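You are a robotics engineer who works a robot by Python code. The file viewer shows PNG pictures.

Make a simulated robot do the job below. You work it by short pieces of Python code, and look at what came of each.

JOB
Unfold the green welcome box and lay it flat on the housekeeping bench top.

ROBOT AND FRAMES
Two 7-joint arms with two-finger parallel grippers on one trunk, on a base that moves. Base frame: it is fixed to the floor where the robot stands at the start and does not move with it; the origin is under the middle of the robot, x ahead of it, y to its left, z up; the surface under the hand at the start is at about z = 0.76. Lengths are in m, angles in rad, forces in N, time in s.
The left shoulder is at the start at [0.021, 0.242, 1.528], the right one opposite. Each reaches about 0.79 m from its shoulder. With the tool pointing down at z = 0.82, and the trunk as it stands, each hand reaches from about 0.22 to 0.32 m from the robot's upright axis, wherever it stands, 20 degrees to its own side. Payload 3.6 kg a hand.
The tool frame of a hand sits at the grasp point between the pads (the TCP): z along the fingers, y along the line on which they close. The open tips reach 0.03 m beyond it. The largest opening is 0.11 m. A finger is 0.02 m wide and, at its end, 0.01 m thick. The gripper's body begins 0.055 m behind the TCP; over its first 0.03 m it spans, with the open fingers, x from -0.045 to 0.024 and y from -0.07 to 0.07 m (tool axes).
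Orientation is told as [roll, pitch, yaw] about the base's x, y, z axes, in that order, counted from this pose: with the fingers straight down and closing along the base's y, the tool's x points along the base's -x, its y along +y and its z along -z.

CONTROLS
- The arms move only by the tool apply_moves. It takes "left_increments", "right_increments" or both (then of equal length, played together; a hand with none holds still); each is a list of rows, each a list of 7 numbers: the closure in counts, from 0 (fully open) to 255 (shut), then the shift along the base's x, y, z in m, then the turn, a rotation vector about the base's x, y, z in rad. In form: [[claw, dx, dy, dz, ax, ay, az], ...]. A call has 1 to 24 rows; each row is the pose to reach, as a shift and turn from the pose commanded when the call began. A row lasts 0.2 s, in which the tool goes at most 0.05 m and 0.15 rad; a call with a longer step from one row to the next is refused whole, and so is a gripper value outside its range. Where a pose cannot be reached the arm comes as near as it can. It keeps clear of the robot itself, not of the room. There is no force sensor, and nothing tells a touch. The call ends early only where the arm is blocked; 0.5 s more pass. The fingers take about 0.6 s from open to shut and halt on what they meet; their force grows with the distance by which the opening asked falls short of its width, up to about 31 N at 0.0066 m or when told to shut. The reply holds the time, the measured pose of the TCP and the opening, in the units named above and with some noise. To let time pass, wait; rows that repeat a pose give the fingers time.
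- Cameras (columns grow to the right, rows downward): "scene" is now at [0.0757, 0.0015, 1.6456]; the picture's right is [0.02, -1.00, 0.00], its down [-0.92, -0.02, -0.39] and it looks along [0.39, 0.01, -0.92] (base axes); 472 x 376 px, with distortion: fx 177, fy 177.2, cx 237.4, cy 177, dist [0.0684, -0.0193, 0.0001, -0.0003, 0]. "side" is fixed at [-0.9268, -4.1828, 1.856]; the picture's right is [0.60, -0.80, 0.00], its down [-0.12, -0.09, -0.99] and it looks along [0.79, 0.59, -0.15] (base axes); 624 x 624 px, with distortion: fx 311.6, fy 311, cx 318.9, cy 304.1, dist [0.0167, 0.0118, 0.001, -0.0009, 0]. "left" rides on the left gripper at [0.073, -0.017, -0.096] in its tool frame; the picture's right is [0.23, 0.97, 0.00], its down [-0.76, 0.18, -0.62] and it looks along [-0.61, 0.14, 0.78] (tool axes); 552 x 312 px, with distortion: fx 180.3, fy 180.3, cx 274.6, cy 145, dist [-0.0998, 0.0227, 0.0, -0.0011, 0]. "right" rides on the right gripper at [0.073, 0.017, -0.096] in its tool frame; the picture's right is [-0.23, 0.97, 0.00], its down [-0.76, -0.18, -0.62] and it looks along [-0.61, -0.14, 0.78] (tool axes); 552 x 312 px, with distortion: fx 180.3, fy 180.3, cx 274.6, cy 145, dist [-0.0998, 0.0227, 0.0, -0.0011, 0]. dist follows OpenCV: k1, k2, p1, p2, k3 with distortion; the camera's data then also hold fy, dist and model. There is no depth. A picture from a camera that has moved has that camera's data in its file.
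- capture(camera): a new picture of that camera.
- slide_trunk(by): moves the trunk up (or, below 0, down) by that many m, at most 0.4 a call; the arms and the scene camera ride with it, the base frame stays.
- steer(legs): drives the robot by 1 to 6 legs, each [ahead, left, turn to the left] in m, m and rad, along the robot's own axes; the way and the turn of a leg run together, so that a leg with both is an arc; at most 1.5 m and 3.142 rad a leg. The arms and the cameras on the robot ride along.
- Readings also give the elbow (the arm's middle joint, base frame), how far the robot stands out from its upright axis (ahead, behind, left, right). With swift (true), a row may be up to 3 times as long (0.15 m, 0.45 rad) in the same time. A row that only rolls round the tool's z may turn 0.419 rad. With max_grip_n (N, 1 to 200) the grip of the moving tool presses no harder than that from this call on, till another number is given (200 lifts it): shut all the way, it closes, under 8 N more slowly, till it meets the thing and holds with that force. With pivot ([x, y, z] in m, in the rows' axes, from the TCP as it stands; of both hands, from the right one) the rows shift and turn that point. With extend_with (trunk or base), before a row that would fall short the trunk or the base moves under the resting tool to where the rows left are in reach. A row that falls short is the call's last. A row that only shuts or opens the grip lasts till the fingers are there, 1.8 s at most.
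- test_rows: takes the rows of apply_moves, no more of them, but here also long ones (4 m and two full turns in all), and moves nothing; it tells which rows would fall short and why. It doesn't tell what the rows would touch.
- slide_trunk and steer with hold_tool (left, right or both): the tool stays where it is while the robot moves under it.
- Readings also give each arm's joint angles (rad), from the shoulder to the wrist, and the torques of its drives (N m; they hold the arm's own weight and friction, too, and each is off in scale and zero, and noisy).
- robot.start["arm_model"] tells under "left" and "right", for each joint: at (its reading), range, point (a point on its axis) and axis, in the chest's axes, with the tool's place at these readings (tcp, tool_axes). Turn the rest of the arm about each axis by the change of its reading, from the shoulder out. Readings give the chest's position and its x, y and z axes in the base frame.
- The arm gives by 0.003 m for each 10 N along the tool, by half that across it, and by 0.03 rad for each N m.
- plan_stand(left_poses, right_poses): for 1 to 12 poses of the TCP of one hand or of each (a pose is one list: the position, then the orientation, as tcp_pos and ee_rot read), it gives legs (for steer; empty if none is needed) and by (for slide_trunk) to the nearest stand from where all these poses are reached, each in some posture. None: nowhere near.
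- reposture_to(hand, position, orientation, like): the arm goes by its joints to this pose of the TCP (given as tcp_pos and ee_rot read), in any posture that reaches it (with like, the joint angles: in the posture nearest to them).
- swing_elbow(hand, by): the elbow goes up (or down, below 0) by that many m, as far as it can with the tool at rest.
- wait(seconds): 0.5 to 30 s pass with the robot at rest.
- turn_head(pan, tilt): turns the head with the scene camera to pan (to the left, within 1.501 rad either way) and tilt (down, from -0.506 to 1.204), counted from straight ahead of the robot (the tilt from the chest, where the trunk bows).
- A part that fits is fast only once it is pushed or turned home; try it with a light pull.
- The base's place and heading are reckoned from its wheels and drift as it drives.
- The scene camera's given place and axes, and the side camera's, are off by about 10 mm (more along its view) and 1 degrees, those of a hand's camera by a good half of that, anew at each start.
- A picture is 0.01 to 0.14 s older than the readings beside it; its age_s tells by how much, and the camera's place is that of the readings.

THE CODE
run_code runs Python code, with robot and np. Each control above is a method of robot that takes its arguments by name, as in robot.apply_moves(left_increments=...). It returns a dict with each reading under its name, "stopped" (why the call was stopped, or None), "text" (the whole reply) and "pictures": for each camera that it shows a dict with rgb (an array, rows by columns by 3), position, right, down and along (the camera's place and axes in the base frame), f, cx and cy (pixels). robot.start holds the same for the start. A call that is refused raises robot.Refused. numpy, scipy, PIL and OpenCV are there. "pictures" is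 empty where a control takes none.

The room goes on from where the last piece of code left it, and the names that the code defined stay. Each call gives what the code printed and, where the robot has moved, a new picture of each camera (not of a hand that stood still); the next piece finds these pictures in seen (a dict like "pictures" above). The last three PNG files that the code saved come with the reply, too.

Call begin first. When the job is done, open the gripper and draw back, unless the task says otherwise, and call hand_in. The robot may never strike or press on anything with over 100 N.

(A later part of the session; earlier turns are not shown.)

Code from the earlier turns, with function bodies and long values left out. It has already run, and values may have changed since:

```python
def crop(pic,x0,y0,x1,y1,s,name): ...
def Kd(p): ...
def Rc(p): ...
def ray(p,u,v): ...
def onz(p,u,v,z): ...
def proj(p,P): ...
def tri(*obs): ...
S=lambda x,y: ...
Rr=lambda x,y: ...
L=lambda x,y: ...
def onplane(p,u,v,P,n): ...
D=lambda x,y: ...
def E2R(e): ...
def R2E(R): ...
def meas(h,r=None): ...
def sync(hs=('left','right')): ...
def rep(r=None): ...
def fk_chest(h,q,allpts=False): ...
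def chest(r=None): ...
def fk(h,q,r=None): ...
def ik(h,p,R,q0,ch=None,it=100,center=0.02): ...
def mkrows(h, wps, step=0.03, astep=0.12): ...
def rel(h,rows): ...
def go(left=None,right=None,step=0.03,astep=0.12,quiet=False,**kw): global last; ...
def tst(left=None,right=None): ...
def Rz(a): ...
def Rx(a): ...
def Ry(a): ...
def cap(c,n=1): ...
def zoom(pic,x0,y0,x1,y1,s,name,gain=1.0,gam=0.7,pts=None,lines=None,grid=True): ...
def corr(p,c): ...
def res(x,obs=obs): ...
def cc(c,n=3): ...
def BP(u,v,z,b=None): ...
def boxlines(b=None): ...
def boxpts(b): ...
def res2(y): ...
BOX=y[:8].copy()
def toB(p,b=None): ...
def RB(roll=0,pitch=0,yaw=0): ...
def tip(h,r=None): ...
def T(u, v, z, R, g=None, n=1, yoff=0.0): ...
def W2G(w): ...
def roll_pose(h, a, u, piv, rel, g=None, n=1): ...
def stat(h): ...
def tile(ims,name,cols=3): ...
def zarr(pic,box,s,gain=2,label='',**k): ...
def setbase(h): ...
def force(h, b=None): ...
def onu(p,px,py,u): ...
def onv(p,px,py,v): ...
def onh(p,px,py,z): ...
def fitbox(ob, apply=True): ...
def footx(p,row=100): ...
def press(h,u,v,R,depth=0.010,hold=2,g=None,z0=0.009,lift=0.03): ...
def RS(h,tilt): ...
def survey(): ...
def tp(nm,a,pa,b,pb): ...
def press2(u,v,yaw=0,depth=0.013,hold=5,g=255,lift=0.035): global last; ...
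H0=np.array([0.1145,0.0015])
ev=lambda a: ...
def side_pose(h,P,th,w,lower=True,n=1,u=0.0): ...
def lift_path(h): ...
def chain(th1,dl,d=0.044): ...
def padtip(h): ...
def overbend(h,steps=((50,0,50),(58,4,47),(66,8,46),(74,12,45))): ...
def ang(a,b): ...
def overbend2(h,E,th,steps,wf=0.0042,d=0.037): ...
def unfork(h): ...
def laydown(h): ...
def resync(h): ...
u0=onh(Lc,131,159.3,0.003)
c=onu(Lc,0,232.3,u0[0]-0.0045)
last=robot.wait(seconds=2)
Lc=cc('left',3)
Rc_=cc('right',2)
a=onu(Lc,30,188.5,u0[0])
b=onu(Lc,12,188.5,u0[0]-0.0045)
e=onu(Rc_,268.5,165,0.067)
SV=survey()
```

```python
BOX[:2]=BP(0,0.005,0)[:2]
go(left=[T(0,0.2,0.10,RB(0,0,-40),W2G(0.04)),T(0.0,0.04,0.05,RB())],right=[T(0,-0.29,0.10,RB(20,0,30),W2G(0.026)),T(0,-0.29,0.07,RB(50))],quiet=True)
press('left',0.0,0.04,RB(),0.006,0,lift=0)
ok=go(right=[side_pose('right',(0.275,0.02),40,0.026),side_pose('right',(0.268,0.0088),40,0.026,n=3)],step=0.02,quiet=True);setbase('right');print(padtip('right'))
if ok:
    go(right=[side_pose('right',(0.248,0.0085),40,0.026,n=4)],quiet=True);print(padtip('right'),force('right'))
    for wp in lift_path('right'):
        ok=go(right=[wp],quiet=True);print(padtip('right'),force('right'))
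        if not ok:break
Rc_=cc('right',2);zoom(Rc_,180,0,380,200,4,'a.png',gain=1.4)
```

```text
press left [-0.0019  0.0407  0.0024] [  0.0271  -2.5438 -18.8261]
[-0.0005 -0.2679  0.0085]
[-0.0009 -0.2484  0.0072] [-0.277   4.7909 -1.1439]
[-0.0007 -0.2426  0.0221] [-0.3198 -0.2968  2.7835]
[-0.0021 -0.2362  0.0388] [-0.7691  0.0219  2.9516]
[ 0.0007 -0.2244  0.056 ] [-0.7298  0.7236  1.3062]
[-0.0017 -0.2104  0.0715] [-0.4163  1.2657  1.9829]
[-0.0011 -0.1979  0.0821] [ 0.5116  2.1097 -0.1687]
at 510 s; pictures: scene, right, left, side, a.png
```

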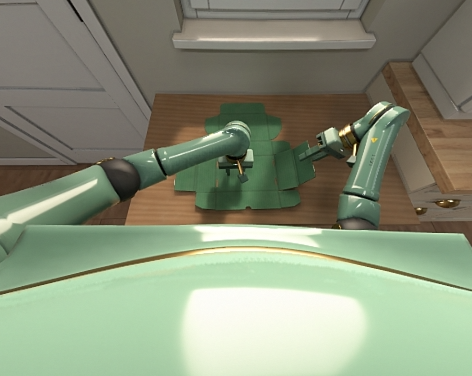

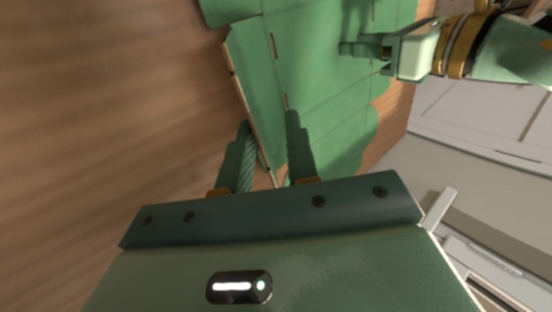

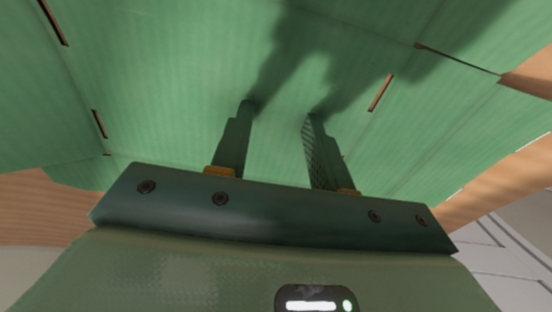

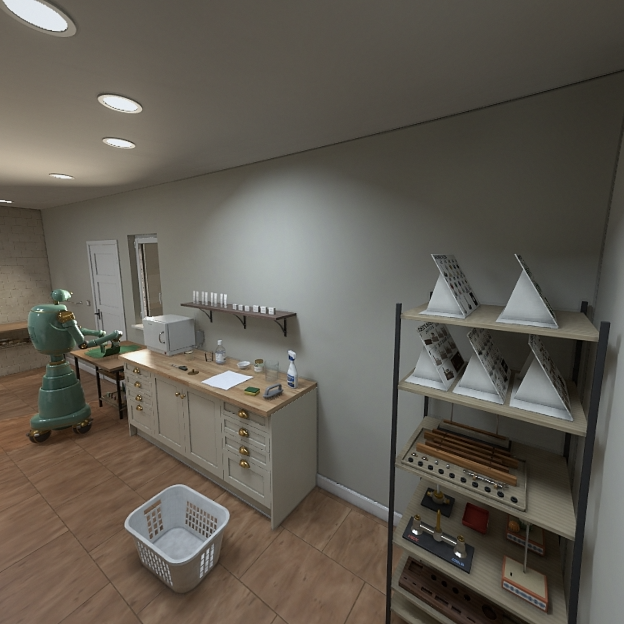

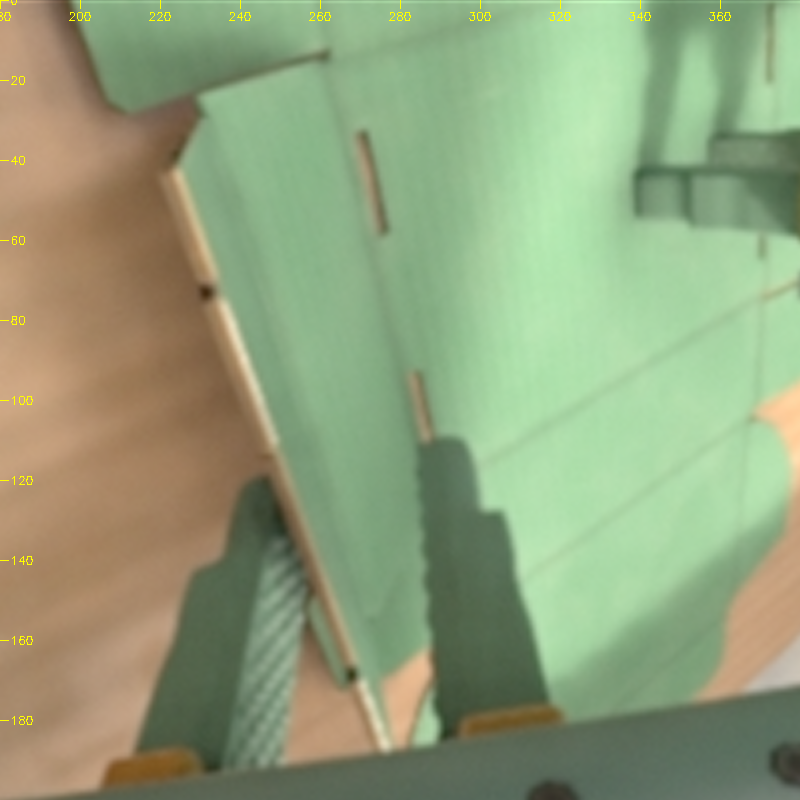

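```python
P=H0+0.139*ev(46)-0.029*ev(54)
go(right=[side_pose('right',P,53,0.022,n=3),(None,None,None,1)],quiet=True);setbase('right')
go(right=[side_pose('right',P,53,0.012,n=2),side_pose('right',P,53,0.0048,n=3),(None,None,None,2)],quiet=True);print('w',last['right_grip_width'],force('right'))
for th1,dl,tt in ((52,1,47),(62,8,42),(72,13,40),(81,18,39)):
    ok=go(right=[side_pose('right',chain(th1,dl,0.037),tt,0.0048,False,3)],quiet=True);print(th1,tip('right'),last['right_grip_width'],force('right'))
    if not ok:break
Lc=cc('left',3);zoom(Lc,0,100,172,280,4.5,'b.png',gain=1.8)
last=robot.wait(seconds=2)
unfork('right')
Lc2=cc('left',3);zoom(Lc2,0,100,172,260,4.5,'a.png',gain=1.8)
Rc_=cc('right',2);zoom(Rc_,190,0,360,200,4.5,'c.png',gain=1.4)
```

```text
w 0.0048 [-2.6618  0.8825 -0.0601]
52 [-0.0021 -0.1827  0.0866] 0.0056 [-1.6153 -0.5876  2.3435]
62 [-0.0011 -0.1754  0.0896] 0.0057 [0.8427 0.0351 2.1465]
72 [-0.0003 -0.1632  0.0961] 0.0056 [-2.4663  1.3353  0.0968]
81 [-0.0005 -0.1534  0.0974] 0.0051 [-2.7303  1.7082  0.3893]
at 522 s; pictures: scene, right, side, b.png, a.png, c.png
```

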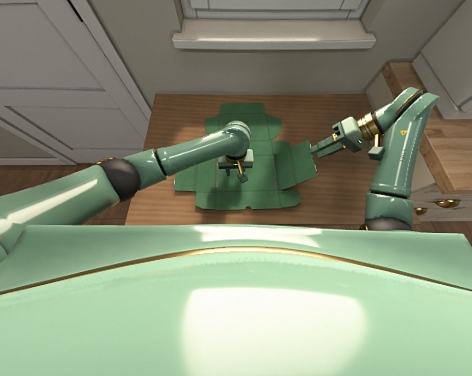

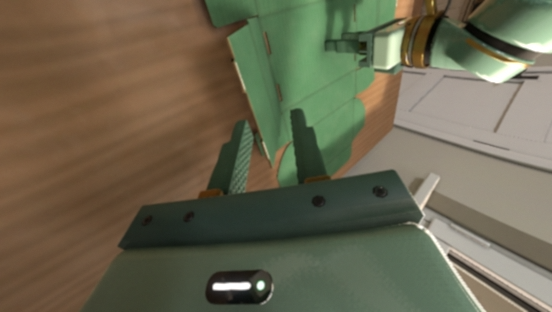

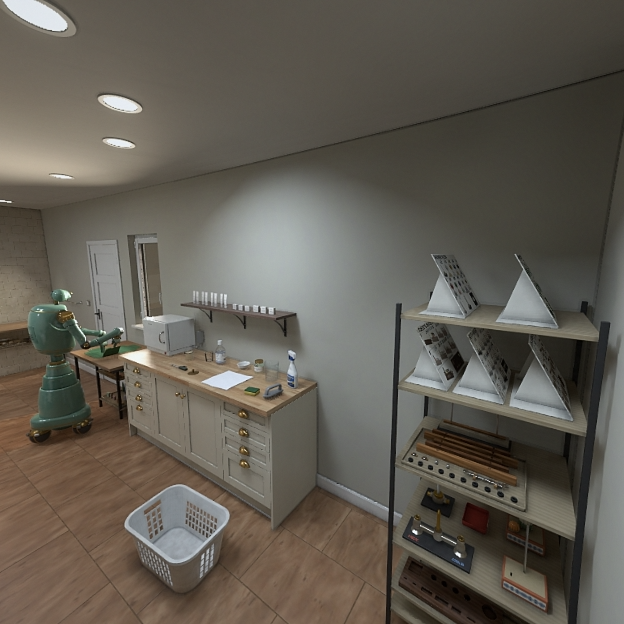

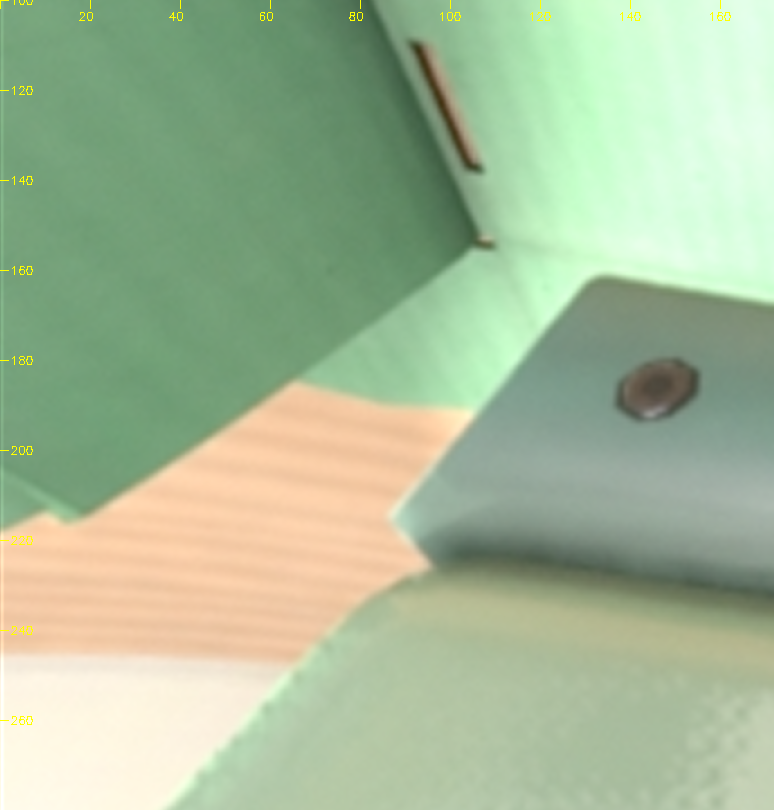

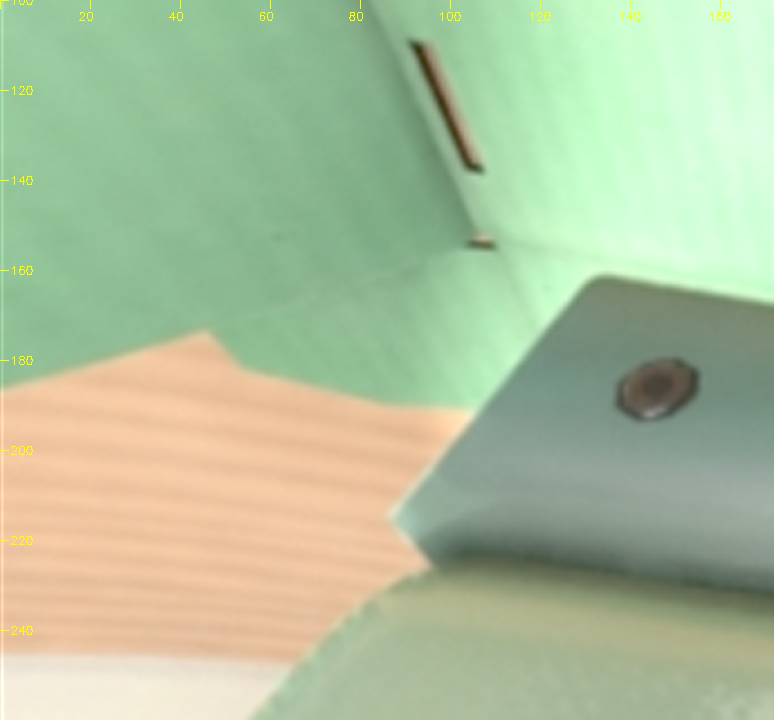

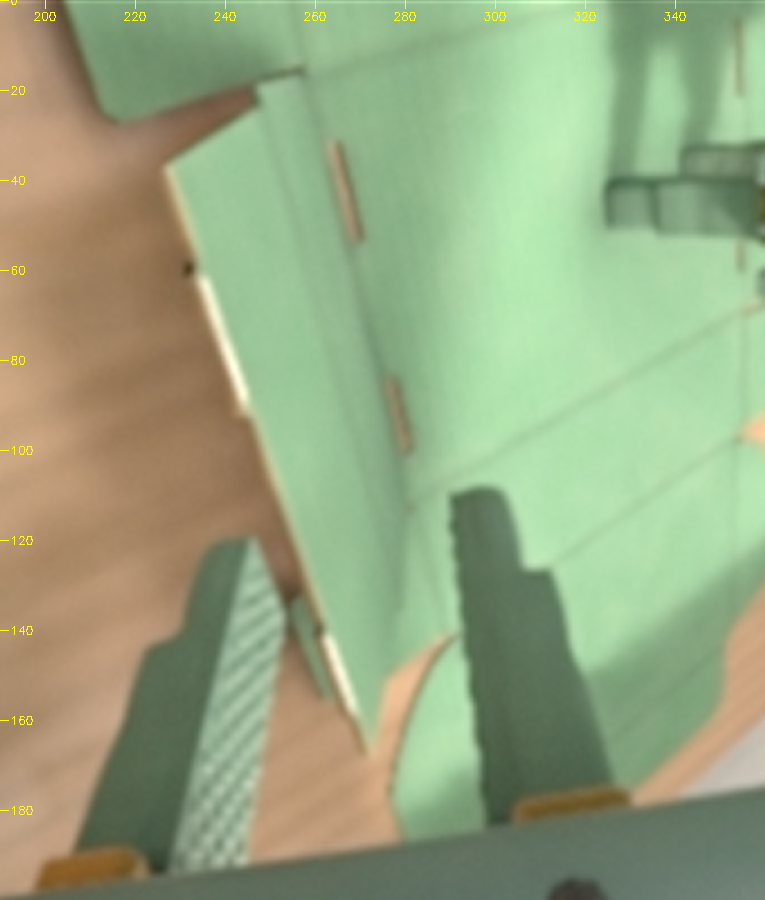

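```python
u0=onh(Lc2,106,153.5,0.003);a=onu(Lc2,1,186,u0[0]);e=onu(Rc_,272.5,167.5,0.067);b=onu(Rc_,276,151,u0[0]-0.002);print(u0,ang(u0,a),b,e,ang(b,e))
laydown('right')
press('right',0,-0.131,RB(),0.009,5,lift=0.05)
go(left=[T(0,0.04,0.012,RB(),None,3),T(-0.01,0.15,0.09,RB(0,0,-45))],right=[T(-0.01,-0.18,0.09,RB(0,0,45))],quiet=True)
SV=survey()
tile([zarr(SV['Lh'],(160,10,400,150),4.2,1.3,'Lh'),zarr(SV['Ll'],(160,10,400,150),4.2,1.3,'Ll')],'a.png',1)
tile([zarr(SV['Rh'],(160,10,400,150),4.2,1.3,'Rh'),zarr(SV['Rl'],(160,10,400,150),4.2,1.3,'Rl')],'b.png',1)
```

```text
[ 0.0726 -0.1148  0.003 ] 49.94448507456584 [ 0.0706 -0.1889  0.0858] [ 0.067  -0.2111  0.1091] 46.56111990136922
press right [ 0.0006 -0.1576  0.0025] [ -0.4327  -0.4792 -14.8412]
press right [-0.0012 -0.1297  0.0024] [  2.3281   0.2725 -25.7408]
at 545 s; pictures: scene, right, left, side, a.png, b.png
```

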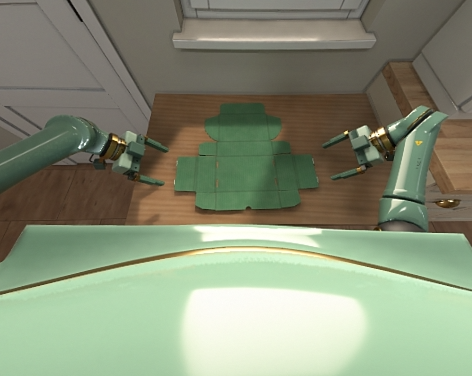

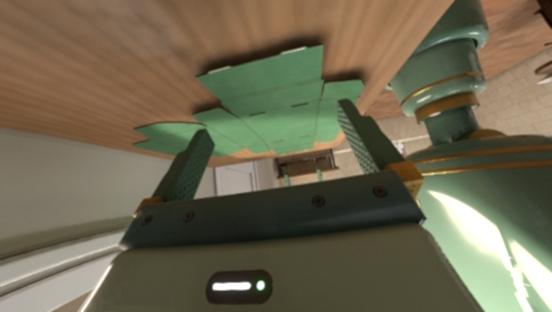

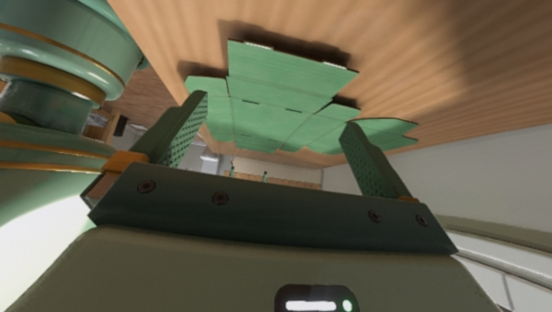

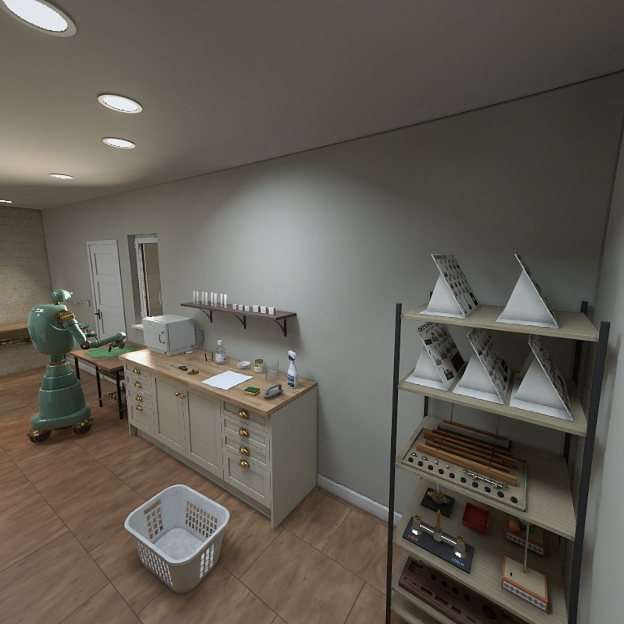

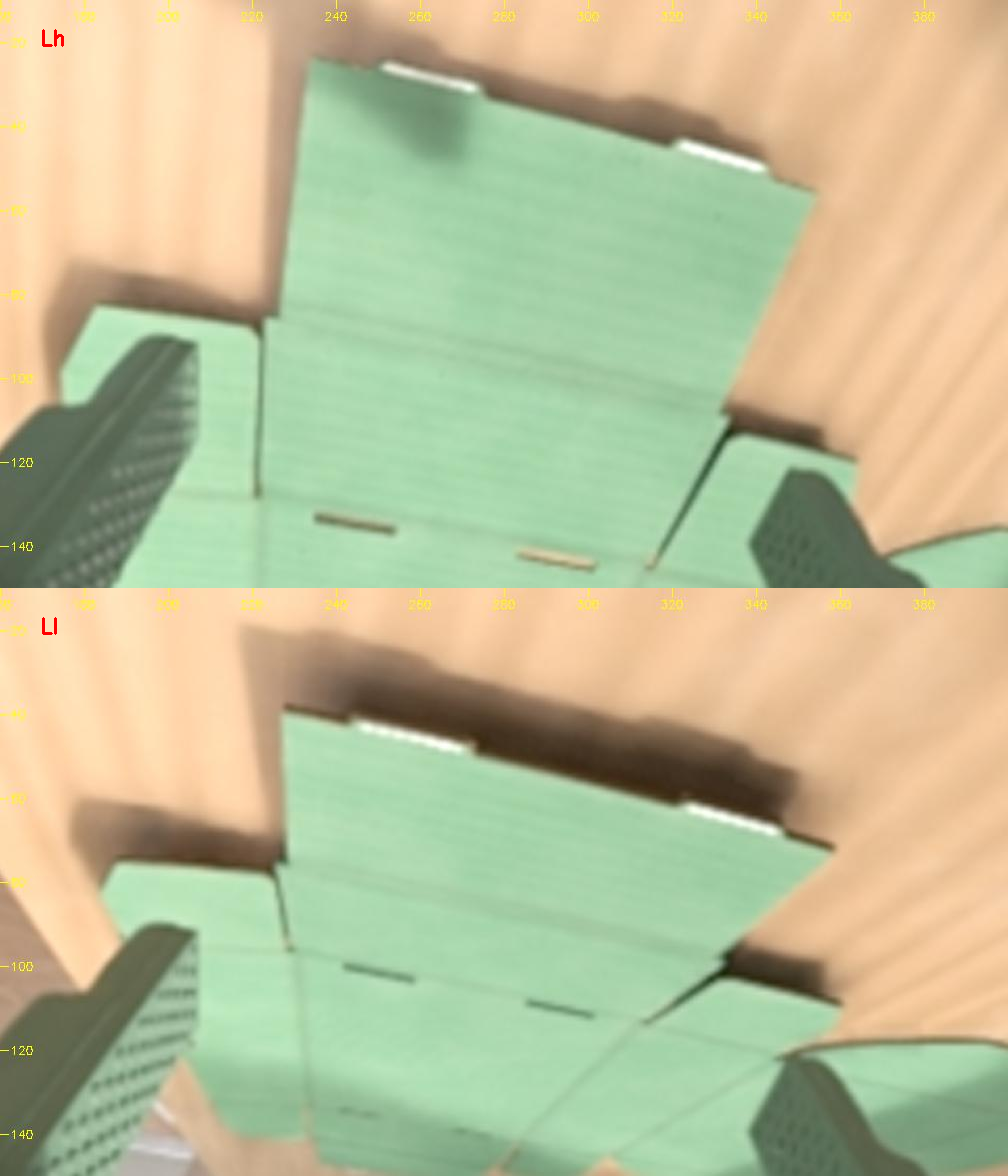

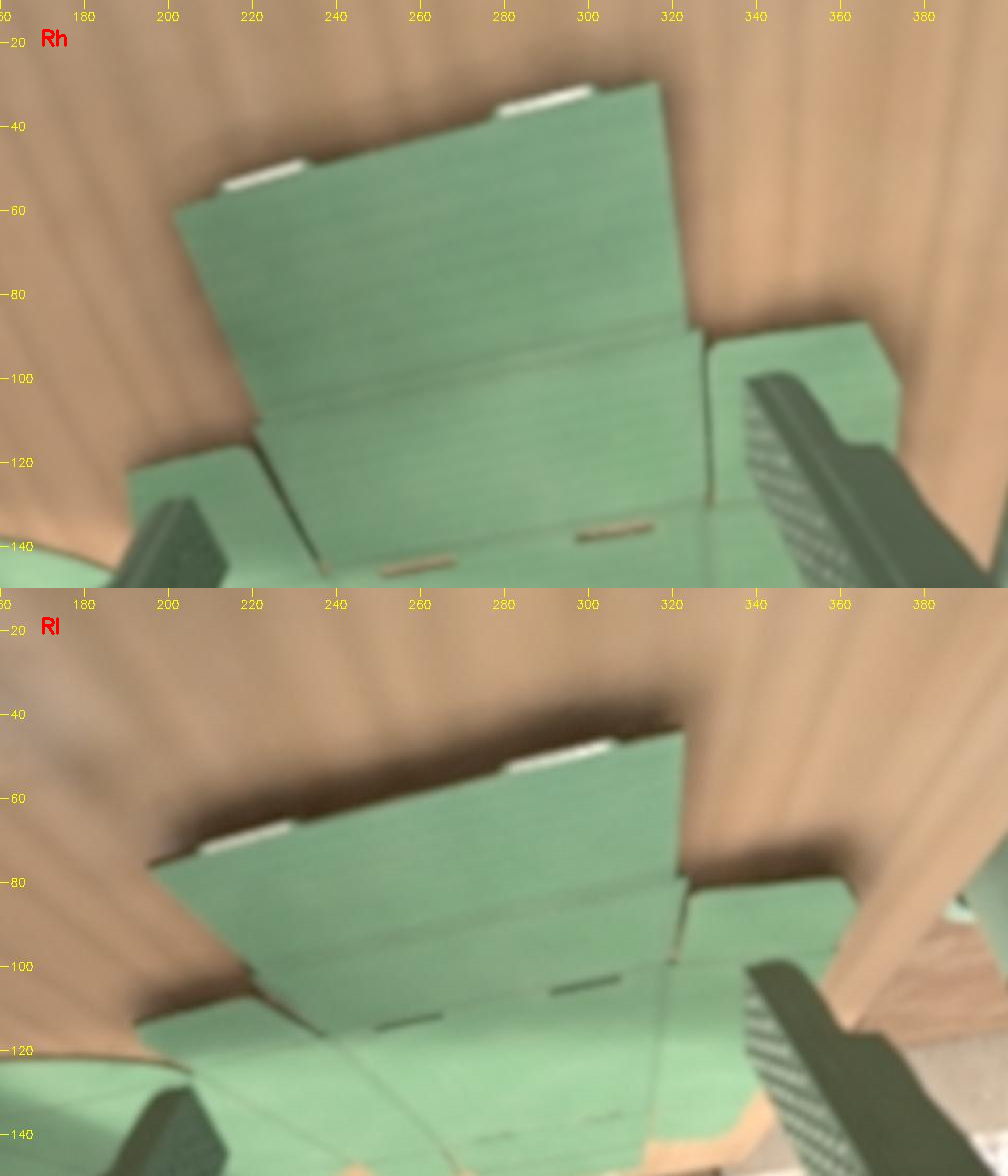

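```python
tp('L flap front','Lh',(233.8,23.5),'Ll',(227.5,39))
tp('L flap back','Lh',(354.5,55.5),'Ll',(359,72.5))
tp('L wall front','Lh',(223,85.5),'Ll',(226,75.5))
tp('L ear front','Lh',(183,82.5),'Ll',(187.5,75.3))
tp('L ear back','Lh',(364,119.5),'Ll',(360.5,109))
tp('L slot','Lh',(254,136),'Ll',(258.7,103.3))
tp('R flap front','Rh',(316.8,29.3),'Rl',(323,44))
tp('R flap back','Rh',(201,60.5),'Rl',(195.5,77))
tp('R wall front','Rh',(327,88.3),'Rl',(323.7,78.7))
tp('R ear front','Rh',(366.5,86.3),'Rl',(360.7,79.3))
tp('R ear back','Rh',(190,122),'Rl',(192,114))
tp('R slot','Rh',(297,138),'Rl',(291,106.3))
last=robot.wait(seconds=30)
La=cc('left',3);Ra=cc('right',3)
tile([zarr(SV['Ll'],(170,20,390,130),2.4,1.3,'L'),zarr(La,(170,20,390,130),2.4,1.3,'L +30s'),zarr(SV['Rl'],(170,20,390,130),2.4,1.3,'R'),zarr(Ra,(170,20,390,130),2.4,1.3,'R +30s')],'a.png',2)
Sc=cc('scene',3);zoom(Sc,120,85,340,232,4.8,'c.png',gain=1.5)
```

```text
L flap front [-0.0667  0.258   0.016 ] [0.0008, 0.0008]
L flap back [0.0687 0.2581 0.0158] [0.0002, 0.0002]
L wall front [-0.0744  0.1859  0.0089] [0.0008, 0.0008]
L ear front [-0.1217  0.184   0.0183] [0.0003, 0.0003]
L ear back [0.1248 0.182  0.0111] [0.0004, 0.0004]
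L slot [-0.0241  0.1117  0.0023] [0.0003, 0.0003]
R flap front [-0.0715 -0.2565  0.0149] [0.0004, 0.0004]
R flap back [ 0.0639 -0.2557  0.0147] [0.0002, 0.0002]
R wall front [-0.0783 -0.1855  0.0096] [0.0004, 0.0004]
R ear front [-0.1256 -0.1823  0.0196] [0.0004, 0.0004]
R ear back [ 0.1181 -0.1829  0.016 ] [0.0001, 0.0001]
R slot [-0.0273 -0.1119  0.0052] [0.0002, 0.0002]
at 575 s; pictures: scene, side, a.png, c.png
```

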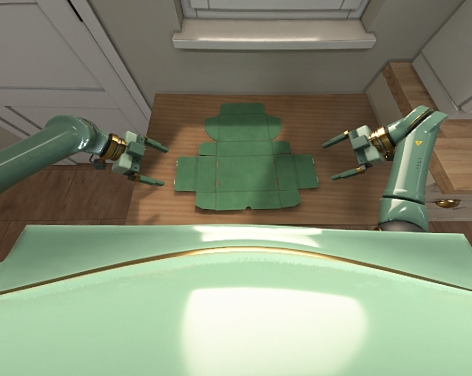

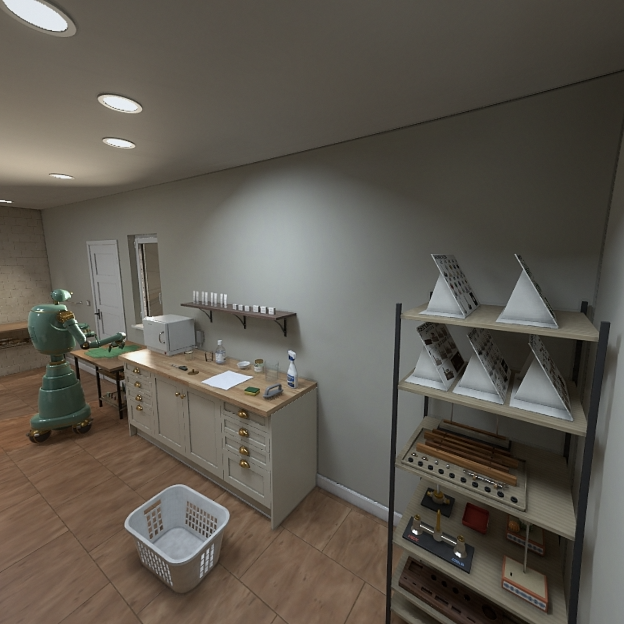

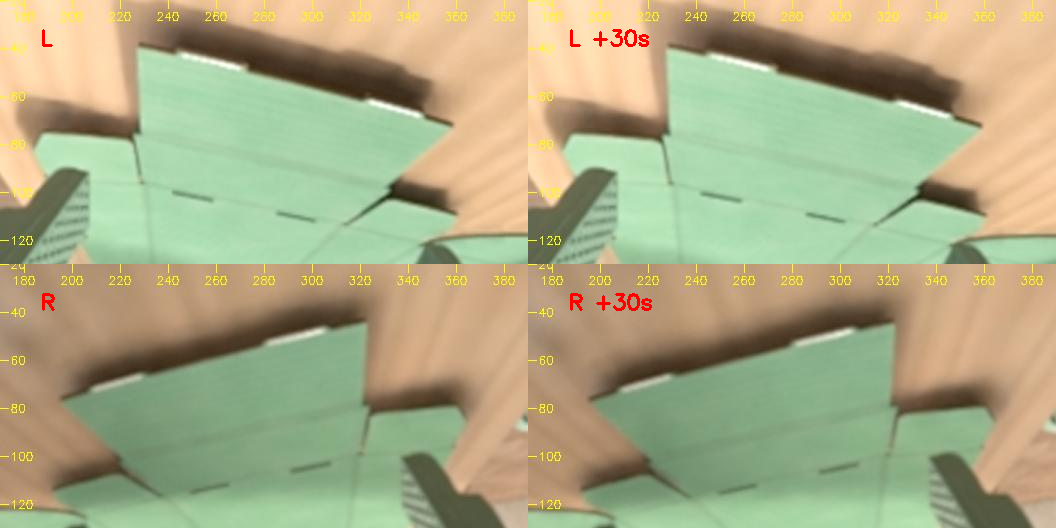

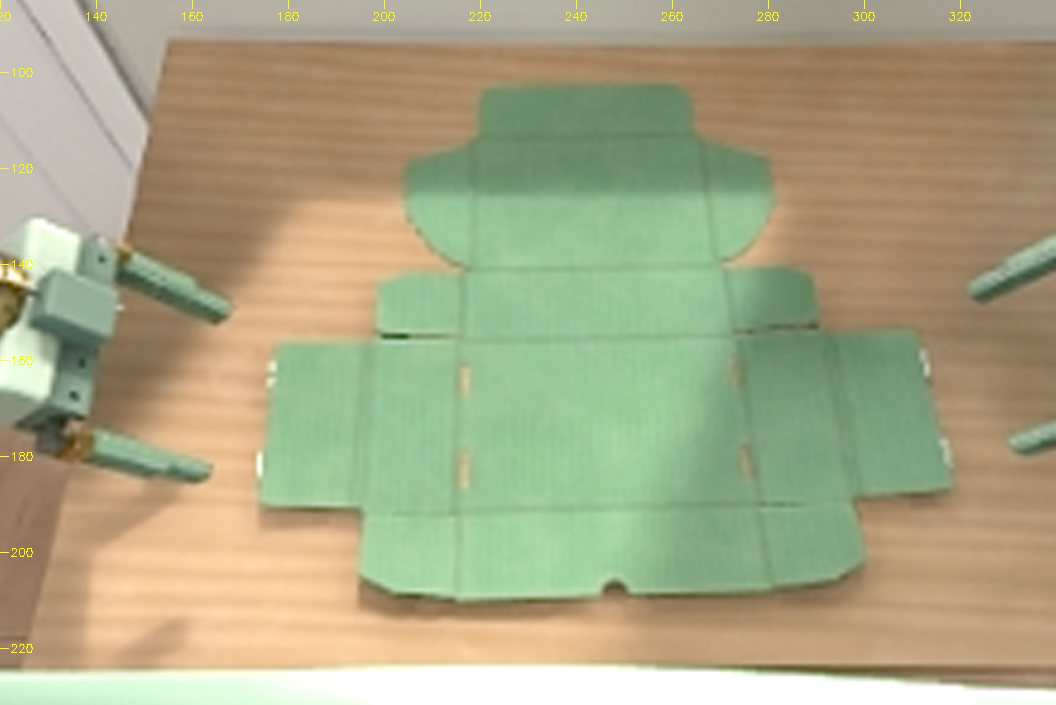

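```python
go(left=[T(-0.01,0.32,0.14,RB(0,0,-60),0),T(-0.01,0.34,0.19,RB(0,0,0),0)],right=[T(-0.01,-0.29,0.12,RB(0,0,60),0),T(0.02,-0.30,0.16,RB(0,-15,10),0)])
last=robot.slide_trunk(by=0.12);print(last['text'])
```

```text
t 578.5 stopped None
  left [0.3725 0.1111 0.9795] [ 0.003 -0.003  0.056] w 0.1094 err [-1.4 -1.1 -0.5] elbow [0.1732 0.3207 1.1705] q [ 0.94  1.17 -1.04  2.15  1.89 -1.94  1.59]
  right [ 0.4356 -0.5252  0.9467] [ 0.006 -0.255  0.228] w 0.1103 err [ 0.5  1.4 -2.2] elbow [ 0.1565 -0.484   0.9651] q [0.34 0.12 0.24 2.01 2.11 2.79 1.54]
time: 580.5
left_tcp_pos: [0.3738, 0.1108, 1.0982]
left_ee_rot: [0.001, -0.001, 0.054]
left_grip_width: 0.1094
left_joint angles: [1.037, 1.14, -1.208, 2.065, 1.89, -1.868, 1.534]
left_joint torques: [11.43, 4.63, 6.34, 2.14, 0.15, -0.02, 0.04]
left_elbow: [0.1675, 0.317, 1.3045]
right_tcp_pos: [0.4369, -0.5252, 1.0652]
right_ee_rot: [0.003, -0.261, 0.228]
right_grip_width: 0.1103
right_joint angles: [0.337, 0.086, 0.255, 1.929, 2.138, 2.697, 1.574]
right_joint torques: [10.96, 3.51, -0.1, 6.24, 0.02, 0.13, 0.02]
right_elbow: [0.1505, -0.4712, 1.0896]
trunk travel left (down, up): [-0.494, 0.269]
robot x, y, heading: [-0.0007, -0.1988, 0.004]
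stands out: [0.465, 0.277, 0.585, 0.403]
chest position: [0.0124, -0.197, 1.3791]
chest axes: [[0.9995, 0.0013, -0.0306], [-0.0013, 1.0, -0.0001], [0.0306, 0.0001, 0.9995]]
head pan, tilt: [0.021, 1.175]
at 580 s; pictures: scene, right, left, side
```

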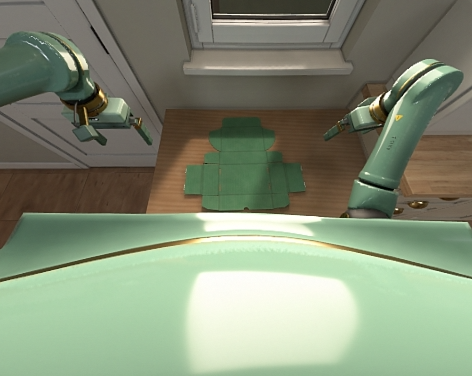

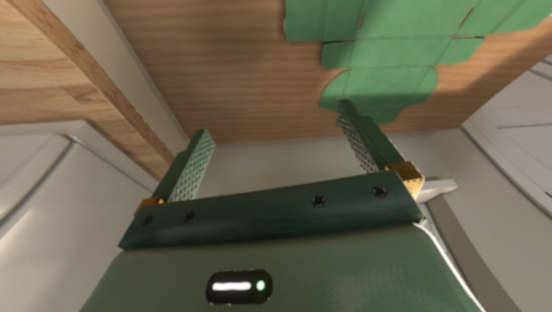

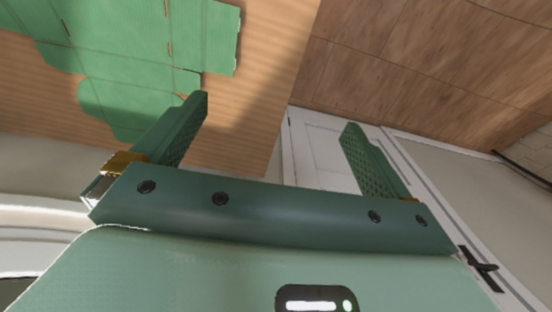

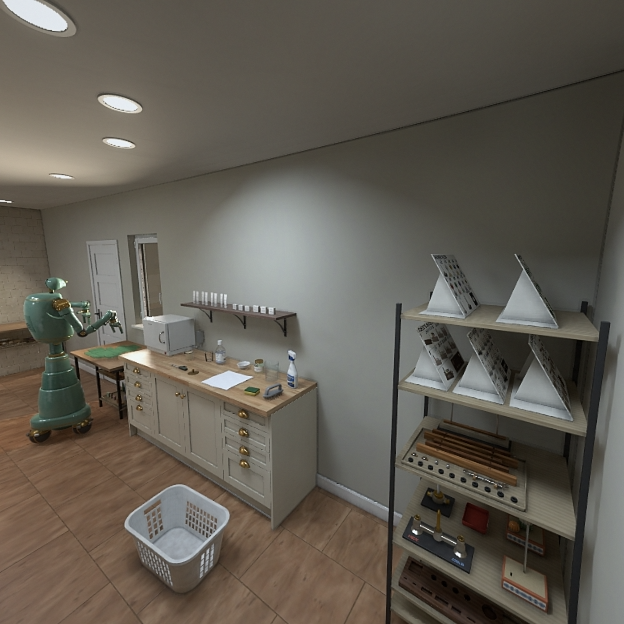

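Request:
hand_in()

```text
Handed in.
```

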